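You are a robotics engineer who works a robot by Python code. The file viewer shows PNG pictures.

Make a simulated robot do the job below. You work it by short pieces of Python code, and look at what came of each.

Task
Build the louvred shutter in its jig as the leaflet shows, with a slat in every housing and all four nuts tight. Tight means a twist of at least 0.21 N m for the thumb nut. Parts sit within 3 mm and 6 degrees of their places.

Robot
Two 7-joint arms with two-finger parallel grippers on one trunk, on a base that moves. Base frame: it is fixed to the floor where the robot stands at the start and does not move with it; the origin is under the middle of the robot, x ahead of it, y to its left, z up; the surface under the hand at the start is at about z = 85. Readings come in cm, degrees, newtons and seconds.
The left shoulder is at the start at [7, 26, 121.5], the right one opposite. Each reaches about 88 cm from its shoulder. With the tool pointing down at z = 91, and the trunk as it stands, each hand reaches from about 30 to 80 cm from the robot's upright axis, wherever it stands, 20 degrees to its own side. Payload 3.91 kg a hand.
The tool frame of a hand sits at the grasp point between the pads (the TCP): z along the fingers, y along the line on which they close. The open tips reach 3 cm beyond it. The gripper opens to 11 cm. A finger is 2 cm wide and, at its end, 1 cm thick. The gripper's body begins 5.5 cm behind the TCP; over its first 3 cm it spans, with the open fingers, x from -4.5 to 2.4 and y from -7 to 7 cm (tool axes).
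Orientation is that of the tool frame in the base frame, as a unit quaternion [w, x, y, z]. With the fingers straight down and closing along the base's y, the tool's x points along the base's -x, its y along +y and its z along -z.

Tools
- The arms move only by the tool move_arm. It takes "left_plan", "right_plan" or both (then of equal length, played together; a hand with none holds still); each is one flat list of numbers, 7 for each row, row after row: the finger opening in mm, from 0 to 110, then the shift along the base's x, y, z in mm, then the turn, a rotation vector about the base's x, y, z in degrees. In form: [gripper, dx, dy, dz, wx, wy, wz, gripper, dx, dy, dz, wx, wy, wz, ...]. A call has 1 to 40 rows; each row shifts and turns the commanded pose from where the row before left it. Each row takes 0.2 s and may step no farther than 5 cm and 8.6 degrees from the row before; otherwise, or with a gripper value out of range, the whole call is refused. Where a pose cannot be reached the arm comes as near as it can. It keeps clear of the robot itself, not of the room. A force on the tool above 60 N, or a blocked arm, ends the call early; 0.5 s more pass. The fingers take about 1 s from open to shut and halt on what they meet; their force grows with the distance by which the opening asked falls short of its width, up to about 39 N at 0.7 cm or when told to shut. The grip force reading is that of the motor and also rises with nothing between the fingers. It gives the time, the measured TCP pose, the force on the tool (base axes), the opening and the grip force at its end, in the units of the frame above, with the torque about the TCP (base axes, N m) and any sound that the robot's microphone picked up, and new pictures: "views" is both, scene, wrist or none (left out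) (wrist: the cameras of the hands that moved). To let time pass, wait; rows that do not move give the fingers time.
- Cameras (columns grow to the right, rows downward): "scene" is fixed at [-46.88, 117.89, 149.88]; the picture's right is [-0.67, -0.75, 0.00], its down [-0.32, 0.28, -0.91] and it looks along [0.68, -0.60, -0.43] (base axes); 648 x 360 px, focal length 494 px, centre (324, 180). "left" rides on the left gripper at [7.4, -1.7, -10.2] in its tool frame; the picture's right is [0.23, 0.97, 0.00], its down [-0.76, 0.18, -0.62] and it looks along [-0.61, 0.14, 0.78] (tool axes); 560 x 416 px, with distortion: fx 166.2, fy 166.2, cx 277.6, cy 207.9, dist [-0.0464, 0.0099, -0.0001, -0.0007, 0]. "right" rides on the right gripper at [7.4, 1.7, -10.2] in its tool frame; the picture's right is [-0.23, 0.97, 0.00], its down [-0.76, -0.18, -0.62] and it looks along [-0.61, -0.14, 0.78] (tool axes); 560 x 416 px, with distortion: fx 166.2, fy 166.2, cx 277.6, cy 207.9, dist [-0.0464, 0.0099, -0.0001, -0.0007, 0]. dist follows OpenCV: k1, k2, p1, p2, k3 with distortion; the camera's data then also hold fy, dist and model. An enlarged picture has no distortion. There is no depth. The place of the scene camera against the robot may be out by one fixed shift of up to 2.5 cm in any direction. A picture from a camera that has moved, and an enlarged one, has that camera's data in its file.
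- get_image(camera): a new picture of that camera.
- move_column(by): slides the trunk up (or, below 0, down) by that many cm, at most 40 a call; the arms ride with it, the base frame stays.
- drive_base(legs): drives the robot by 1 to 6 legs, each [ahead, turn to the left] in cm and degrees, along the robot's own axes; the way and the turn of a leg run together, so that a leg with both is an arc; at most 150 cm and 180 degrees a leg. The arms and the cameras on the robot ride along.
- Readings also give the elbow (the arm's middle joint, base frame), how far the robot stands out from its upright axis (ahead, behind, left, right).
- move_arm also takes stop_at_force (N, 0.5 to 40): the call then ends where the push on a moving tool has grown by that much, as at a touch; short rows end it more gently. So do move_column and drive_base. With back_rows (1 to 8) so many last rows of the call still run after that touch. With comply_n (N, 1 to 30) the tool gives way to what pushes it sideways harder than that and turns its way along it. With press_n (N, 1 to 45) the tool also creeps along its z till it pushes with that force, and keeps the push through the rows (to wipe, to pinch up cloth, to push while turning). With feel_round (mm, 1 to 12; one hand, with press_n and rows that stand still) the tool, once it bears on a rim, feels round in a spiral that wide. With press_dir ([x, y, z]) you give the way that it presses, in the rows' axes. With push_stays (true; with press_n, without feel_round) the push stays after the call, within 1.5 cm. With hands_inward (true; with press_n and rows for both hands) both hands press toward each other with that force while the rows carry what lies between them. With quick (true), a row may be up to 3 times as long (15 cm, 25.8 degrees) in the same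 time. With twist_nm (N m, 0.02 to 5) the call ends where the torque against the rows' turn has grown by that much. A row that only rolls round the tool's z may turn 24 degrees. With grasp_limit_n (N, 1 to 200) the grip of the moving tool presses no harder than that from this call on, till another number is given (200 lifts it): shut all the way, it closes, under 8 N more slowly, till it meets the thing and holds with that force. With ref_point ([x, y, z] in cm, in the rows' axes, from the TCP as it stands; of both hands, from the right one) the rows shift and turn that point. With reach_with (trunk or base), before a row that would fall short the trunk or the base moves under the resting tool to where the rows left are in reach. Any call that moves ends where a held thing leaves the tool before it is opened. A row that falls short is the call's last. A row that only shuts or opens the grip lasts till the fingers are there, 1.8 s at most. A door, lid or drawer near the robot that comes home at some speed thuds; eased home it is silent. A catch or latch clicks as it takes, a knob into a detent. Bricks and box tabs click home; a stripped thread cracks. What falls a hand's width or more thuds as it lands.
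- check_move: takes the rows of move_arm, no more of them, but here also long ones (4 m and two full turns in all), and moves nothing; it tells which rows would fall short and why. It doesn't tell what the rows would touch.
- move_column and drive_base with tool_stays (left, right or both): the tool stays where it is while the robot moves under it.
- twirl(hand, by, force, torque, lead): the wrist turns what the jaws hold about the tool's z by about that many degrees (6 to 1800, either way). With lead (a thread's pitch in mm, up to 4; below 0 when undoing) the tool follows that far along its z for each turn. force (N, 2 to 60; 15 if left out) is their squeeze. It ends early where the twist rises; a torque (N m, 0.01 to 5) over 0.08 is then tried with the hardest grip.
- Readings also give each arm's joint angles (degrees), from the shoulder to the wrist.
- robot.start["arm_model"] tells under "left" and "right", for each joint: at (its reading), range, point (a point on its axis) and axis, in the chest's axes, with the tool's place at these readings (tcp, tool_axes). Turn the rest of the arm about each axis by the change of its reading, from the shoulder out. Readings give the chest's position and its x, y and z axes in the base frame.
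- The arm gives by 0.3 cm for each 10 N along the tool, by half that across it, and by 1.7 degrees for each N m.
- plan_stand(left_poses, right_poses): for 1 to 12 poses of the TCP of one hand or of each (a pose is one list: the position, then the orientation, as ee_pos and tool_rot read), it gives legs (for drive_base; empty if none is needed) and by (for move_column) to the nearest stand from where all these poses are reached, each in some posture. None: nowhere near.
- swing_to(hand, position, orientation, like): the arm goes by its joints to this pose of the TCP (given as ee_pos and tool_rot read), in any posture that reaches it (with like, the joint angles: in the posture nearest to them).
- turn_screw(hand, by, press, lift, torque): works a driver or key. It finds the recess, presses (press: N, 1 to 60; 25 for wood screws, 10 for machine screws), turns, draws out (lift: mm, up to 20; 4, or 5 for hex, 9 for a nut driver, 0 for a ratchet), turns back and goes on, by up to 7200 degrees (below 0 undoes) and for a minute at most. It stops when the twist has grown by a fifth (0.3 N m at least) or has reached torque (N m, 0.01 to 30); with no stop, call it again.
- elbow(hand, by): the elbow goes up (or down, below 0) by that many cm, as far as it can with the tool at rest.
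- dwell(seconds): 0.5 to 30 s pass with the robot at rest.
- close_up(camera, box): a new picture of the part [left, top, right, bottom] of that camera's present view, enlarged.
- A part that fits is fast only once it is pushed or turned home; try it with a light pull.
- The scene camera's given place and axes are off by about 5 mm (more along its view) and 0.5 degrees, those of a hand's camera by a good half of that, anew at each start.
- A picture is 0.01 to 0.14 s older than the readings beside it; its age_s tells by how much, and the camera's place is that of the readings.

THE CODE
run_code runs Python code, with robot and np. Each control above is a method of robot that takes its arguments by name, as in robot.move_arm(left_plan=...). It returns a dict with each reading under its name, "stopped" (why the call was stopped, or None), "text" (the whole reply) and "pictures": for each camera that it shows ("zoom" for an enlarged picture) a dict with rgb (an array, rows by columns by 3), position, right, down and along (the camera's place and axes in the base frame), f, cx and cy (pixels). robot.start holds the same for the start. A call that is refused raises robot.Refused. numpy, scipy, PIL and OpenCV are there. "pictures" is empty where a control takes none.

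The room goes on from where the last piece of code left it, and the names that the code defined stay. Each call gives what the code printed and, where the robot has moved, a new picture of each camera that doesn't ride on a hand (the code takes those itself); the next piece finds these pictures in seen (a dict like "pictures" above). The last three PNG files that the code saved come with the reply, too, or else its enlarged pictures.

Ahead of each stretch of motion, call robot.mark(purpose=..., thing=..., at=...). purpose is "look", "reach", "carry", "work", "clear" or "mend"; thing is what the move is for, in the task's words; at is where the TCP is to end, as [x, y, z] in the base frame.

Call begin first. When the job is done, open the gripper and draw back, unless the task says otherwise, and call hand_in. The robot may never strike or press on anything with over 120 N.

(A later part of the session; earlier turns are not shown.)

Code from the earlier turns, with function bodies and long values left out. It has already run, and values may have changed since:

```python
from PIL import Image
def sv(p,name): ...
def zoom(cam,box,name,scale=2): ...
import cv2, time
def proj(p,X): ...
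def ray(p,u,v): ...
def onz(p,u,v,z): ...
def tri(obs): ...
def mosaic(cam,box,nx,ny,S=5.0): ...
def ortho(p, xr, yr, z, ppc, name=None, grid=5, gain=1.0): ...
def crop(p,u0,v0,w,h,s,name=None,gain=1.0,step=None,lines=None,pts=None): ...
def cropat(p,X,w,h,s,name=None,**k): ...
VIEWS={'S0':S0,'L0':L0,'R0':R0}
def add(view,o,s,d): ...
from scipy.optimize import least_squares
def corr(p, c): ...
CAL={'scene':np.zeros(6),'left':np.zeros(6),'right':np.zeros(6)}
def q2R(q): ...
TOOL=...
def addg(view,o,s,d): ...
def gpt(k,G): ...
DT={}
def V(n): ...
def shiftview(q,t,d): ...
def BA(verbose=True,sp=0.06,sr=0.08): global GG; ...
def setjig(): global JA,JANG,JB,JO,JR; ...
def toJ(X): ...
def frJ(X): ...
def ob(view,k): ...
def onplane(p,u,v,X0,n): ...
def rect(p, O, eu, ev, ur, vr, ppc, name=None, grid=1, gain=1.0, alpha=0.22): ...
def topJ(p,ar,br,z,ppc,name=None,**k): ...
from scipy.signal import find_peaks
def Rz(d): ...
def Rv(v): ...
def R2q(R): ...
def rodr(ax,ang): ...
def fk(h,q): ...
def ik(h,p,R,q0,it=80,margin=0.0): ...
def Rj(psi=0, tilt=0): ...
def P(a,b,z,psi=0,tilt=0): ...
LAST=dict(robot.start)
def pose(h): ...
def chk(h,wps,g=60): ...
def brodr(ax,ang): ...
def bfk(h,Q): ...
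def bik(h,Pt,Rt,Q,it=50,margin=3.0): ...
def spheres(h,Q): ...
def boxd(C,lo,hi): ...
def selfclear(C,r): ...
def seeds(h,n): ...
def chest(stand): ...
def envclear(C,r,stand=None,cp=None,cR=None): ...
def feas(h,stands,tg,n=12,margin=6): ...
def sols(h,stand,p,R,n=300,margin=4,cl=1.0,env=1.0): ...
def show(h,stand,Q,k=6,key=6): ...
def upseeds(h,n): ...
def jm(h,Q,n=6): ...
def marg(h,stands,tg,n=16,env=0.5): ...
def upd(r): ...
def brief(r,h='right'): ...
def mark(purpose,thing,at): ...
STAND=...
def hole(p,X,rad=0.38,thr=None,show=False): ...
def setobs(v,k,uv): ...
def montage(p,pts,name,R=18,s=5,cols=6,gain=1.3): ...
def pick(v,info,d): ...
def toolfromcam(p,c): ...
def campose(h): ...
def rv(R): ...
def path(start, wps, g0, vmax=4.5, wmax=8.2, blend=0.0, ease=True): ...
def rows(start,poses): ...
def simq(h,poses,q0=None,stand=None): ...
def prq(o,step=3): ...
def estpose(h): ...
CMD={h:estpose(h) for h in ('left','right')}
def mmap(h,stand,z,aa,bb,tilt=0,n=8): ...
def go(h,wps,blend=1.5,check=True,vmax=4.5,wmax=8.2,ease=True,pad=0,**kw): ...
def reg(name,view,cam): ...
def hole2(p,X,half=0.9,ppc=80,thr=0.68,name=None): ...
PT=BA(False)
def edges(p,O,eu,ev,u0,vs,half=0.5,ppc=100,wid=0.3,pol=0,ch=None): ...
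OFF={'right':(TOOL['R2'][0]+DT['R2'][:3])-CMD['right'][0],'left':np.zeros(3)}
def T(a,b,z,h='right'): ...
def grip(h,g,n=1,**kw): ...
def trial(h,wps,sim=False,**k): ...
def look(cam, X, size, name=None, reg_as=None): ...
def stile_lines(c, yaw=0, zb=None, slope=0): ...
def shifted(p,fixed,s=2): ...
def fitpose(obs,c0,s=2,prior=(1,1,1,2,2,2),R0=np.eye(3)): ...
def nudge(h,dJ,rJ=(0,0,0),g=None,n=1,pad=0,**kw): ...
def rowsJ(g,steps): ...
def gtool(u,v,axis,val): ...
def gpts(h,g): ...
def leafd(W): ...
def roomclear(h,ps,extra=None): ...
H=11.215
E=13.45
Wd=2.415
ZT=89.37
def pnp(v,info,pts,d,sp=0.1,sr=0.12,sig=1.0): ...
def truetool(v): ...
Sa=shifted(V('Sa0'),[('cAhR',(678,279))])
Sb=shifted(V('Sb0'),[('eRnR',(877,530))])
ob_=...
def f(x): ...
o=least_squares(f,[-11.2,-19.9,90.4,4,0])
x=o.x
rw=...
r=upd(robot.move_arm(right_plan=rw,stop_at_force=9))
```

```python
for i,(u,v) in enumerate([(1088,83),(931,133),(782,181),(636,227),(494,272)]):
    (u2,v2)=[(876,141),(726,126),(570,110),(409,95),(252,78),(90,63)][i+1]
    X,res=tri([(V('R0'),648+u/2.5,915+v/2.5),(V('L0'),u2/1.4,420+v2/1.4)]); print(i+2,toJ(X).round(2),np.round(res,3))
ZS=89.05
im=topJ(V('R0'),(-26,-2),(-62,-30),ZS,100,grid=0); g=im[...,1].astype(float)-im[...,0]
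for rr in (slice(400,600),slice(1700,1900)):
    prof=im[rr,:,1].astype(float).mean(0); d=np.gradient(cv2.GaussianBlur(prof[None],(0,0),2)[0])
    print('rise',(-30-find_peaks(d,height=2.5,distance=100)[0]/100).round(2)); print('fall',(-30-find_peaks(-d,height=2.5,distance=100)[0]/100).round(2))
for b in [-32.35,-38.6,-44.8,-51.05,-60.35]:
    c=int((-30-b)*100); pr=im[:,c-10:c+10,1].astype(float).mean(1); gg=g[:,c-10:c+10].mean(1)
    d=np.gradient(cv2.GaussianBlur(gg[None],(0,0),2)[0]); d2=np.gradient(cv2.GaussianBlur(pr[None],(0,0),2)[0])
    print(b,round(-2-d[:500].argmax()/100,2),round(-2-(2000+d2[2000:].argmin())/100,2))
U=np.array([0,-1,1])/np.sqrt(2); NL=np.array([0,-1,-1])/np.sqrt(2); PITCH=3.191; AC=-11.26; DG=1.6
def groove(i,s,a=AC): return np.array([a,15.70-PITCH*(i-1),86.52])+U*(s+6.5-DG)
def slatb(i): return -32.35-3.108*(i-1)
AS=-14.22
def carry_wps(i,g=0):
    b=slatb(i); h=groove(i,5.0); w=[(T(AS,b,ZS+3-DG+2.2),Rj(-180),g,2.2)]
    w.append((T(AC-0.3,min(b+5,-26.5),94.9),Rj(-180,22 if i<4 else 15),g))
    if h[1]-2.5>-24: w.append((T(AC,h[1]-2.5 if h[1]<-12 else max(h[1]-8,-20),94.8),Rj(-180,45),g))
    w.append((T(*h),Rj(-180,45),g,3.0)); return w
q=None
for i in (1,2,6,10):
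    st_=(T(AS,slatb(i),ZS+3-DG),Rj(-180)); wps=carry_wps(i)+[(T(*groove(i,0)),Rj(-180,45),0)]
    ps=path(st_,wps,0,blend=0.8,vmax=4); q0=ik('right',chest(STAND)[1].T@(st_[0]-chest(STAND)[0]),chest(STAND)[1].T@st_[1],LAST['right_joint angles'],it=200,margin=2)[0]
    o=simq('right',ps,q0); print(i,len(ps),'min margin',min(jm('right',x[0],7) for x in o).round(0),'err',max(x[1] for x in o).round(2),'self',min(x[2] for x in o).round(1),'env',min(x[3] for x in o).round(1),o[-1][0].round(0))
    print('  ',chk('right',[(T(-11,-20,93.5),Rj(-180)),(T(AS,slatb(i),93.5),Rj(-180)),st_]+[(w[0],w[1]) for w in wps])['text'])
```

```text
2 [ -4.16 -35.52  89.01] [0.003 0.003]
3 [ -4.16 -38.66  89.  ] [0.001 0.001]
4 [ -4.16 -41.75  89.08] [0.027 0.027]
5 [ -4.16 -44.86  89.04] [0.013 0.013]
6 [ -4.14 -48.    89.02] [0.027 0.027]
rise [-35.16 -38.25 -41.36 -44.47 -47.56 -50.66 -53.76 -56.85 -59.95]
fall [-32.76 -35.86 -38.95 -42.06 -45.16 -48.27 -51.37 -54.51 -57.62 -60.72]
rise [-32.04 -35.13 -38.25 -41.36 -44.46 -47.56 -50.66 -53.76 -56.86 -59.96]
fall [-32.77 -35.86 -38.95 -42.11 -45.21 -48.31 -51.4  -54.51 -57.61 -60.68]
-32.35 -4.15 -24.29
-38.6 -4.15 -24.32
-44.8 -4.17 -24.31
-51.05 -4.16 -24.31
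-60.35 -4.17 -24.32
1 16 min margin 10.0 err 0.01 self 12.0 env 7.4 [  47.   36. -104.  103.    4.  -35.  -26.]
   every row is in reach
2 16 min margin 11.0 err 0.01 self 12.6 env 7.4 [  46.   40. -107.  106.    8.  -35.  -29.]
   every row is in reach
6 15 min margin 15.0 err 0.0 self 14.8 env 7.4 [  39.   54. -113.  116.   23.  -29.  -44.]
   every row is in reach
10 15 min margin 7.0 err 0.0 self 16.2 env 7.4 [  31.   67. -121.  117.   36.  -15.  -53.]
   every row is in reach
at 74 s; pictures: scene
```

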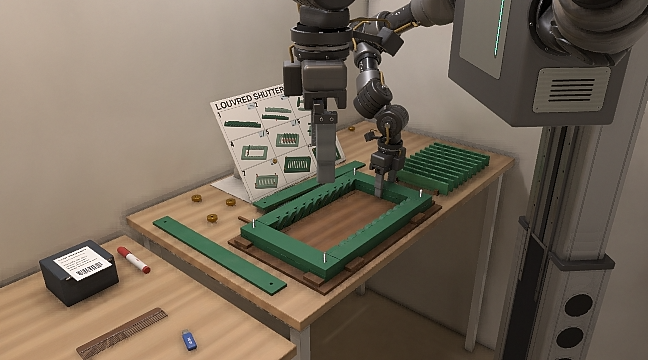

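```python
ZS=89.03; AS=-14.23
def slatb(i): return -32.40-3.102*(i-1)
OFF['right']=JR@np.array([0,0,0.08])
mark('clear','second rail',frJ([-11,-20,93.5]))
r=grip('right',62)
mark('reach','slat 1',frJ([AS,slatb(1),ZS+3-DG]))
r=go('right',[(T(-11,-20.1,93.6),Rj(-180),62,2.5),(T(AS,slatb(1),93.2),Rj(-180),21,3.0)],blend=0.6,pad=1,views='wrist'); sv(r['pictures']['right'],'a.png')
reg('R7',mosaic('right',[0,0,560,260],5,3),'right')
print('tool',toJ(truetool('R7')[0]).round(2),'cmd',toJ(CMD['right'][0]).round(2),(JR.T@rv(truetool('R7')[1]@CMD['right'][1].T)).round(2))
topJ(V('R7'),(-23,2),(-48,-14),ZS,36,'b.png',grid=1,gain=1.3);
```

```text
stopped: None | t 74.5 | J [-10.78 -19.97  89.54] F [0.3, 0.0, -0.1] T [0.01, 0.01, 0.03] w 6.19 gf 0.0 q [55.4, 53.4, -119.0, 126.6, -50.4, -52.1, 16.0]
stopped: None | t 76.8 | J [-14.18 -32.38  93.2 ] F [-0.7, 0.3, -1.0] T [0.02, -0.02, -0.03] w 2.12 gf 0.1 q [38.3, 78.4, -116.4, 135.2, -20.6, -52.7, -23.2]
right joints allow a turn about the tool's z of: [190.0, -150.0]
tool [-14.25 -32.3   93.18] cmd [-14.23 -32.4   93.12] [ 0.01 -0.04 -0.23]
at 77 s; pictures: scene, a.png, b.png
```

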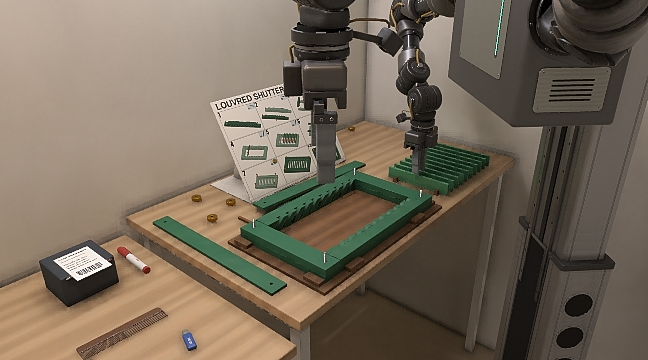

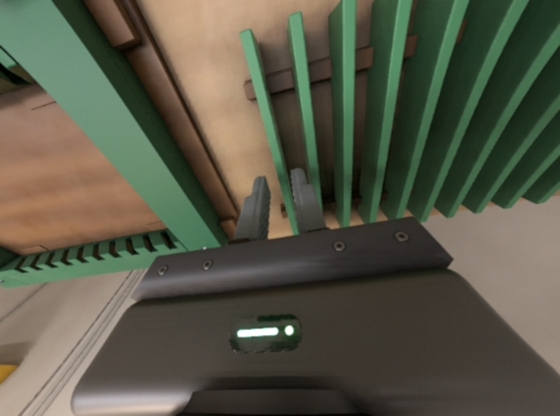

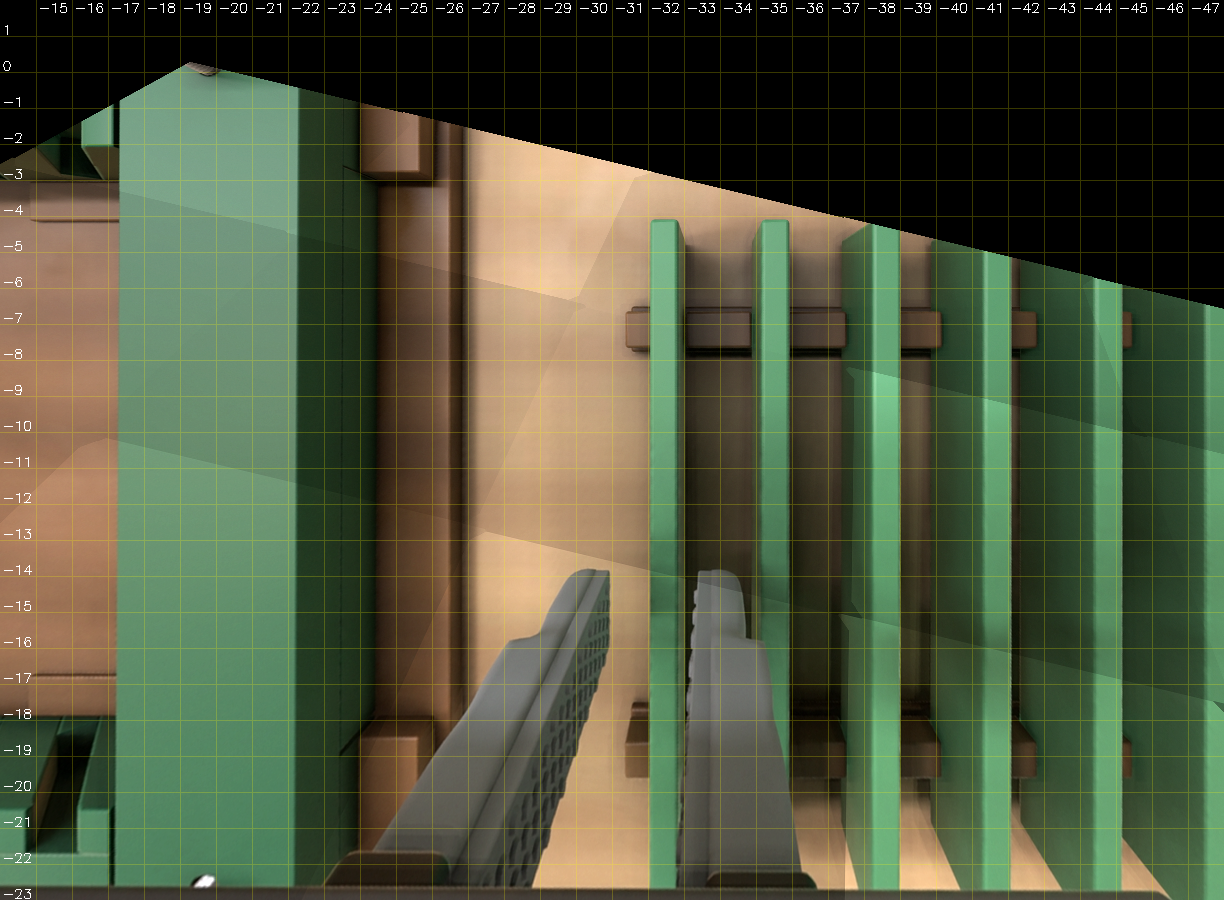

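```python
OFF['right']=JR@np.array([-0.04,0.1,0.08])
r=go('right',[(T(AS+0.03,slatb(1)-0.02,ZS+3-DG),Rj(-180+0.1),20,1.6)],ease=False)
r=grip('right',0)
mark('carry','slat 1',frJ(groove(1,0)))
r=go('right',carry_wps(1),blend=0.8,vmax=4,views='wrist'); sv(r['pictures']['right'],'a.png')
reg('R8',mosaic('right',[0,0,560,260],5,3),'right')
print('tool',toJ(truetool('R8')[0]).round(2),'want',groove(1,5).round(2),(JR.T@rv(truetool('R8')[1]@CMD['right'][1].T)).round(2))
p=V('R8'); crop(p,0,0,p['rgb'].shape[1],p['rgb'].shape[0],0.45,'b.png',gain=1.3)
look('scene',frJ([-11,12,90]),130,reg_as='Sa'); crop(V('Sa'),0,0,648,360,2,'c.png',gain=1.3);
```

```text
stopped: None | t 77.5 | J [-14.25 -32.6   90.37] F [-0.7, 0.5, 0.4] T [0.0, 0.03, -0.03] w 2.12 gf 0.0 q [34.8, 75.5, -116.3, 130.0, -14.9, -51.2, -27.0]
right joints allow a turn about the tool's z of: [200.0, -140.0]
stopped: None | t 78.3 | J [-14.26 -32.56  90.39] F [-0.1, 0.7, 0.2] T [0.0, 0.02, -0.02] w 0.68 gf 39.2 q [34.8, 75.4, -116.2, 130.1, -14.9, -51.2, -27.2]
stopped: None | t 81.8 | J [-11.18   8.68  93.58] F [0.0, -0.1, -0.1] T [0.0, 0.0, -0.01] w 0.68 gf 38.9 q [47.0, 42.8, -103.4, 113.0, 3.1, -39.0, -27.8]
right joints allow a turn about the tool's z of: [210.0, -160.0]
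tool [-11.23   8.65  93.64] want [-11.26   8.7   93.52] [-0.15  0.07  0.18]
at 82 s; pictures: scene, a.png, b.png, c.png
```

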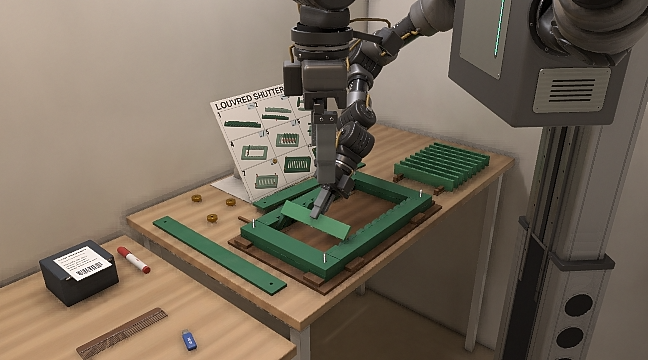

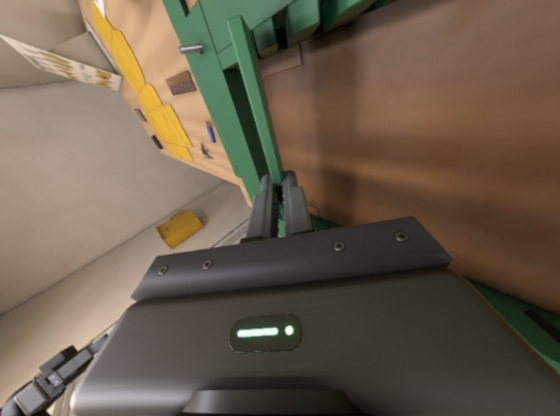

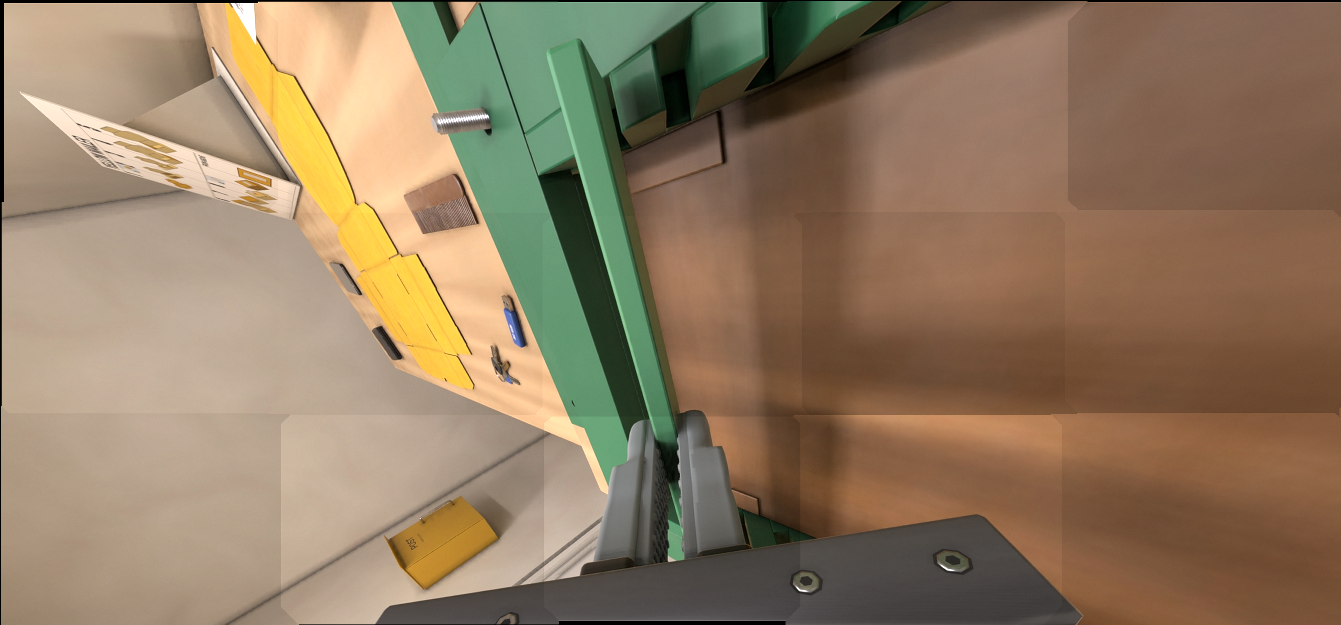

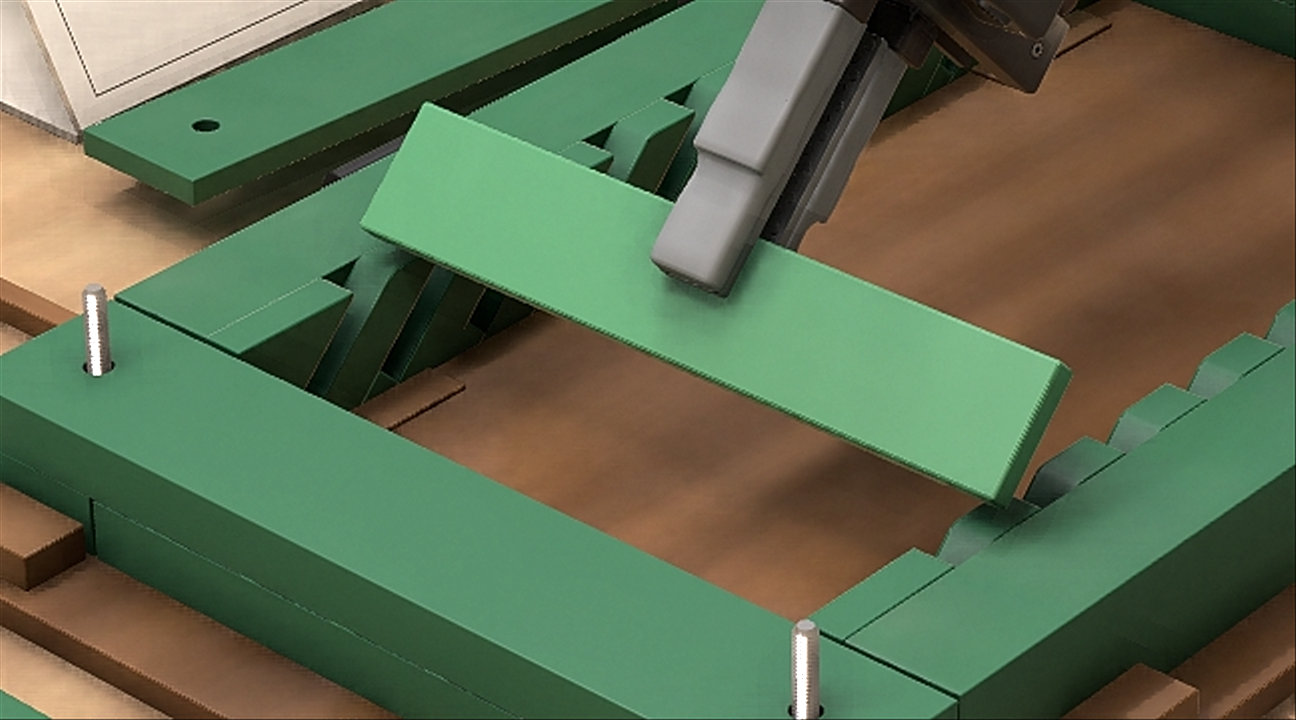

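```python
def tipb(i): return 13.57-PITCH*(i-1)
def frame_lines():
    L=[]
    for a_in,a_bk in ((-2.24,-1.06),(-20.30,-21.47)):
        L.append((frJ([a_bk,-17.4,ZT]),frJ([a_bk,17.4,ZT]))); L.append((frJ([a_in,-17.4,ZT]),frJ([a_in,17.4,ZT])))
        for i in range(1,11):
            b=tipb(i); L.append((frJ([a_in,b,ZT]),frJ([a_bk,b,ZT]))); L.append((frJ([a_in,b+0.03,ZT-0.1]),frJ([a_in,b+2.40,86.82]))); L.append((frJ([a_in,b+2.40,86.82]),frJ([a_in,b+1.85,86.22]))); L.append((frJ([a_in,b+1.85,86.22]),frJ([a_in,b-1.37,ZT])))
    return L
def slat_lines(t,R,x0=0,y0=0,z0=3-DG):
    X=lambda x,y,z: t+R@np.array([x0+x,y0+y,z0+z]); L=[]; l=10.08;h=0.37
    for y in (-h,h):
        for z in (0,3.5): L.append((X(-l,y,z),X(l,y,z)))
        for x in (-l,l): L.append((X(x,y,0),X(x,y,3.5)))
    for x in (-l,l):
        for z in (0,3.5): L.append((X(x,-h,z),X(x,h,z)))
    return L
t_,R_=truetool('R8'); LL=frame_lines()+slat_lines(t_,R_)
crop(V('R8'),1050,0,900,520,1.4,'a.png',gain=1.4,lines=LL)
look('scene',frJ([-1.5,11.5,90.3]),50,reg_as='Sa'); look('scene',frJ([-21,11.5,90.3]),50,reg_as='Sb')
Image.fromarray(np.hstack([crop(V('Sa'),174,0,300,360,2,gain=1.3,lines=LL),crop(V('Sb'),174,0,300,360,2,gain=1.3,lines=LL)])).save('b.png')
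look('left',frJ([-20,11.5,90.3]),92,reg_as='La'); crop(V('La'),0,0,560,414,2,'c.png',gain=1.3,lines=LL);
```

```text
at 82 s; pictures: a.png, b.png, c.png
```

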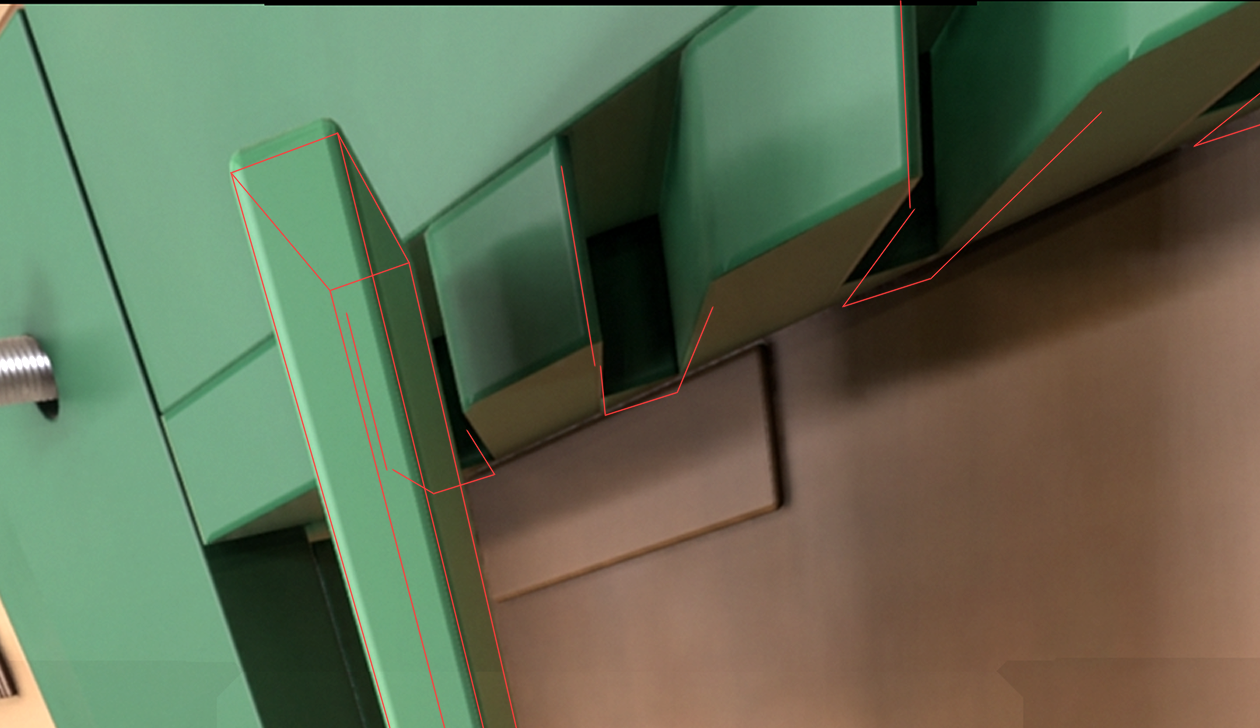

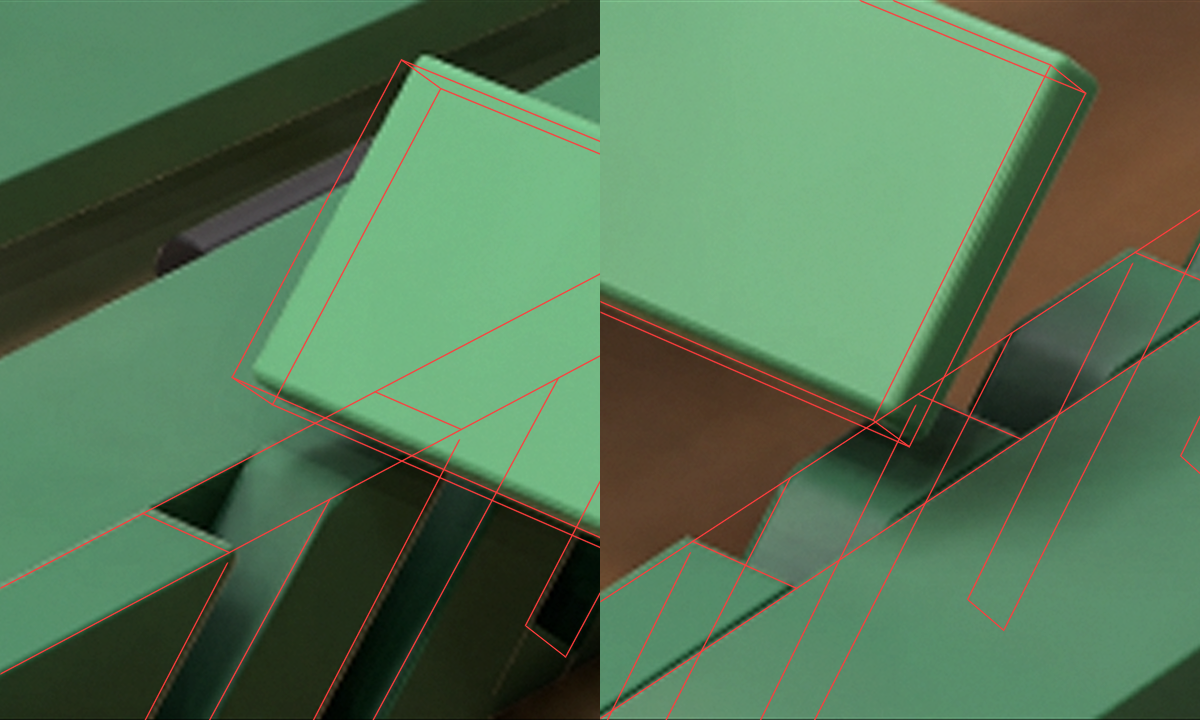

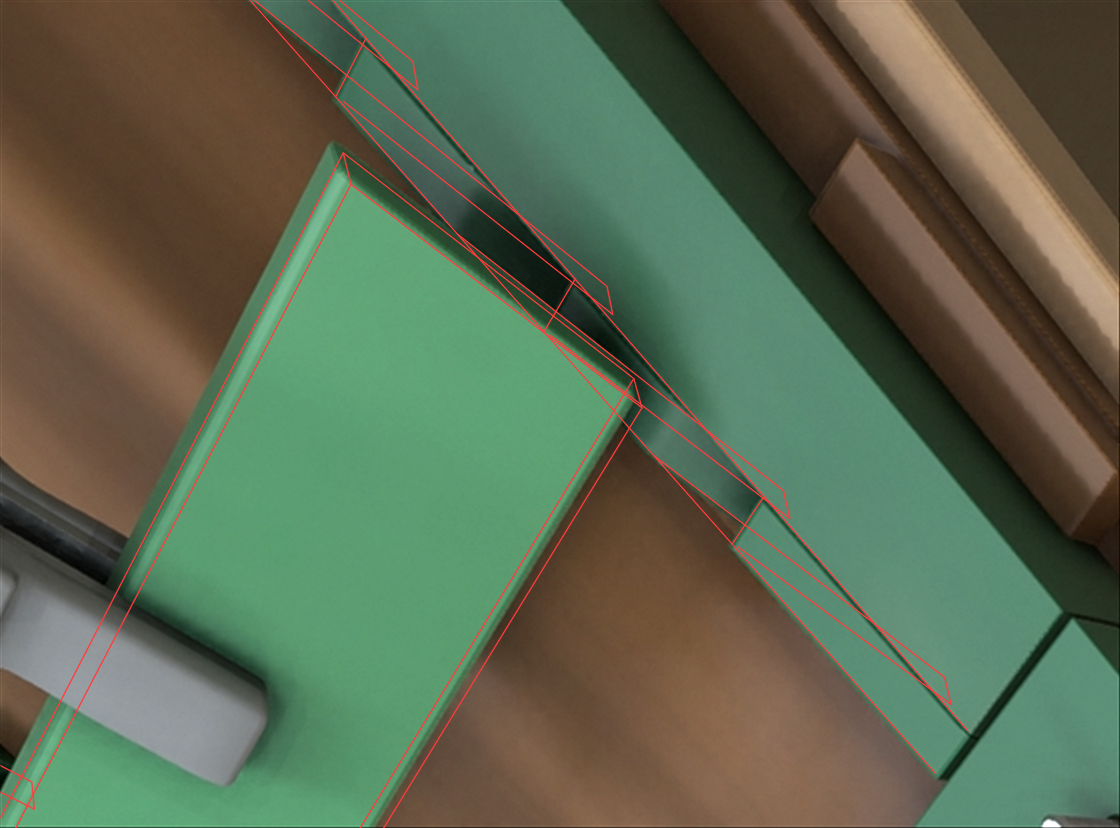

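```python
def cp(o,s,u,v): return np.array([o[0]+u/s,o[1]+v/s])
def Gv(i,which,a): 
    b=tipb(i); return frJ({'tip':[a,b,ZT-0.02],'bu':[a,b+2.40,86.82],'bl':[a,b+1.85,86.22]}[which])
o8=(1050,0)
fix=[(Gv(2,'tip',-2.24),(595,342)),(Gv(2,'tip',-1.06),(561,133)),(Gv(3,'tip',-2.24),(908,178)),(Gv(2,'bu',-2.24),(604,394)),(Gv(2,'bl',-2.24),(679,371)),(Gv(3,'bu',-2.24),(842,284)),(Gv(3,'bl',-2.24),(935,254)),(PT['sh1R'],(778,506)),(PT['TLn'],(206,545)),(frJ([-1.06,17.46,ZT]),(162,417))]
fix=[(X,cp(o8,1.4,*uv)) for X,uv in fix]
# near shim corner, in the lower part of the view
mi=montage(V('R8'),{'sh3Rf':onz(V('S0'),*ob('S0','sh3Rf'),86.17),'sAL':PT['sAL']},'a.png',R=30,s=4,cols=2)
q0=corr(VIEWS['R8'],CAL['right']); d0=DT['R8'].copy(); t0,R0_=TOOL['R8']
def fx(p,pairs): 
    d=np.mean([uv-proj(p,X)[0] for X,uv in pairs],0); q=dict(p); q['cx']+=d[0]; q['cy']+=d[1]; print(' shift',d.round(1)); return q
Sa=fx(V('Sa'),[(Gv(1,'tip',-2.24),cp((174,0),2,237,550)),(Gv(1,'tip',-1.06),cp((174,0),2,150,508))]); Sb=fx(V('Sb'),[(Gv(1,'tip',-20.3),cp((174,0),2,90,537)),(Gv(1,'tip',-21.47),cp((174,0),2,195,586))])
La=fx(V('La'),[(Gv(1,'tip',-20.3),cp((0,0),2,733,549)),(Gv(1,'tip',-21.47),cp((0,0),2,764,498)),(Gv(3,'tip',-20.3),cp((0,0),2,333,97))])
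print('tool y in J',(JR.T@R0_[:,1]).round(2),'x',(JR.T@R0_[:,0]).round(2))
l=10.04;h=0.34
sl=[(Sa,(l,-h,0.03),cp((174,0),2,421,54)),(Sa,(l,-h,3.47),cp((174,0),2,251,371)),(Sb,(-l,-h,0.03),cp((174,0),2,463,52)),(Sb,(-l,h,0.03),cp((174,0),2,499,87)),(Sb,(-l,-h,3.47),cp((174,0),2,290,408)),(Sb,(-l,h,3.47),cp((174,0),2,324,439)),
(La,(-l,h,0.03),cp((0,0),2,333,142)),(La,(-l,-h,0.03),cp((0,0),2,340,176)),(La,(-l,-h,3.47),cp((0,0),2,635,398))]
slw=[((l,-h,0.03),cp(o8,1.4,231,156)),((l,h,0.03),cp(o8,1.4,332,118)),((l,h,3.47),cp(o8,1.4,403,243))]
def f(x):
    q=shiftview(q0,t0,x[:6]); t=t0+x[:3]; R=Rv(x[3:6])@R0_; Rs=Rv(x[9:12]); S=lambda m: t+R@(x[6:9]+Rs@np.array(m))
    r=[(proj(q,X)[0]-uv)/2 for X,uv in fix]+[(proj(p,S(m))[0]-uv)/1.0 for p,m,uv in sl]+[(proj(q,S(m))[0]-uv)/2 for m,uv in slw]
    return np.concatenate(r+[(x[:6]-d0)/[.15,.15,.15,.2,.2,.2],(x[6:9]-[0,0,1.4])/[.2,.05,.2],x[9:12]/[.4,.5,.15]])
o=least_squares(f,np.r_[d0,0,0,1.4,0,0,0],loss='soft_l1'); x=o.x; print('dtool J',((x[:6]-d0)[:3]@JR).round(2),((x[:6]-d0)[3:]@JR).round(2),'slat in tool',x[6:].round(2)); print(o.fun[:-12].round(1).tolist())
t=t0+x[:3]; R=Rv(x[3:6])@R0_; S=lambda m: toJ(t+R@(x[6:9]+Rv(x[9:12])@np.array(m)))
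def gc(X,i): d=X-np.array([0,15.70-PITCH*(i-1),86.52]); return np.array([X[0],d@NL,d@U])
for m in [(10.08,0,3.5),(-10.08,0,3.5),(10.08,0,0),(-10.08,0,0)]: print(m,'a, normal(low+), s',gc(S(m),1).round(2))
print('tool',toJ(t).round(2),'cmd',toJ(CMD['right'][0]).round(2))
```

```text
shift [ 3.9 -2.7]
 shift [-0.8 -2.4]
 shift [-0.5  1.2]
tool y in J [ 0.   -0.71 -0.7 ] x [ 1.  0. -0.]
dtool J [-0.14  0.02 -0.07] [ 0.07 -0.1   0.2 ] slat in tool [ 0.08  0.05  1.25 -0.03 -0.06 -0.16]
[-0.7, -0.3, -0.6, 1.2, 1.7, -0.5, -0.4, 0.7, -1.2, 0.7, 0.5, -0.1, -0.9, 0.5, 1.9, -1.5, -0.2, -2.2, 0.5, -1.4, -0.4, 1.2, 1.7, -1.2, -0.0, 3.9, -2.2, -0.7, -0.3, 0.3, -0.9, -3.1, 0.5, 0.7, 0.6, -2.0, -2.9, -2.2, 0.2, -0.1, -0.4, -0.0, 0.4, 3.1]
(10.08, 0, 3.5) a, normal(low+), s [-1.23 -0.04  5.15]
(-10.08, 0, 3.5) a, normal(low+), s [-21.39   0.12   5.26]
(10.08, 0, 0) a, normal(low+), s [-1.21 -0.04  8.65]
(-10.08, 0, 0) a, normal(low+), s [-21.37   0.12   8.76]
tool [-11.37   8.67  93.57] cmd [-11.22   8.6   93.44]
at 82 s; pictures: a.png
```

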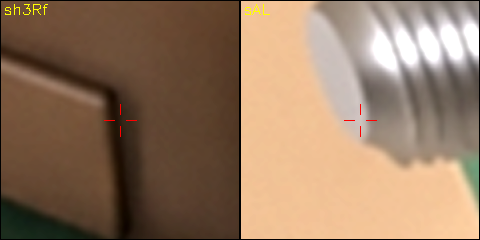

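```python
REF1=dict(view=VIEWS['R8'],tool=(t.copy(),R.copy()),slat=x[6:].copy())
mark('carry','slat 1',frJ(groove(1,0)))
steps=[(np.array([0.04,0,0])-0.04*NL-0.3*U,-0.4*U)]+[(-0.45*U,(0,0,0))]*10+[(-0.25*U,(0,0,0))]*3
r=upd(robot.move_arm(right_plan=rowsJ(0,steps),stop_at_force=10,views='wrist')); brief(r); sv(r['pictures']['right'],'a.png')
CMD['right']=estpose('right'); e=toJ(CMD['right'][0]); print(e.round(2),(gc(e,1)-[0,0,4.75]).round(2))
look('scene',frJ([-11,12,89]),130,reg_as='Sa'); crop(V('Sa'),0,0,648,360,2,'c.png',gain=1.3);
```

```text
stopped: stopped in row 14 (right hand): the force on the tool changed by as much as was asked; the commanded pose now lies on the row's line, as far along as the tool got | t 85.3 | J [-11.11  12.19  89.88] F [-0.1, -0.6, 0.2] T [-0.01, -0.03, 0.01] w 0.68 gf 39.0 q [46.1, 36.2, -103.8, 102.1, 4.1, -34.8, -26.5]
[-11.14  12.2   89.93] [-11.14   0.06   0.13]
at 85 s; pictures: scene, a.png, c.png
```

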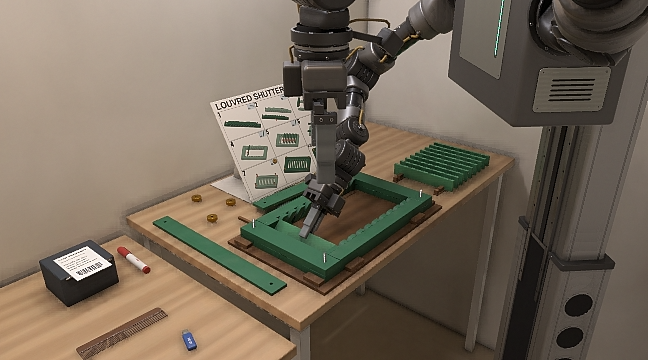

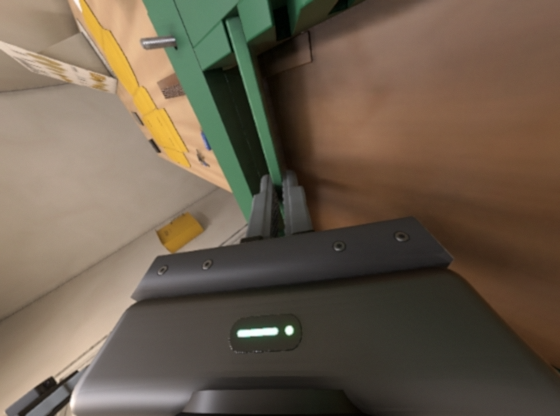

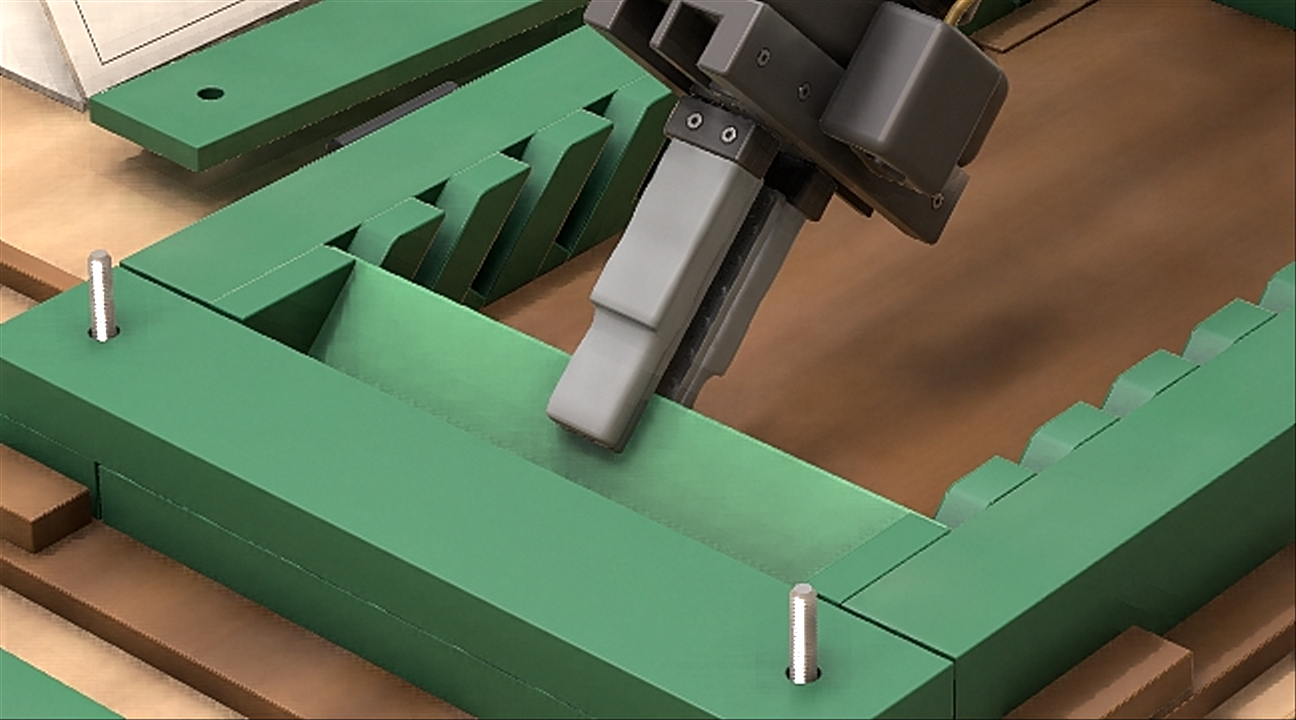

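```python
hov=(T(*groove(1,5.0))+JR@(np.array([0.04,0,0])-0.04*NL),Rv(JR@(-0.4*U))@Rj(-180,45))
def online(h,p0,R0,dJ):
    e=estpose(h)[0]-OFF[h]; d=JR@np.array(dJ,float); CMD[h]=(p0+d*((e-p0)@d),R0)
online('right',hov[0],hov[1],U); print(toJ(CMD['right'][0]).round(2))
look('right',frJ([-1.5,13,89]),150,reg_as='Ra'); crop(V('Ra'),0,0,560,414,2,'a.png',gain=1.5)
look('left',frJ([-20.5,13.5,89.3]),60,reg_as='La'); crop(V('La'),0,0,560,414,2,'b.png',gain=1.5)
crop(V('R8'),1450,980,500,300,2.4,'c.png',gain=2.2);
```

```text
[-11.18  12.18  89.92]
at 85 s; pictures: a.png, b.png, c.png
```

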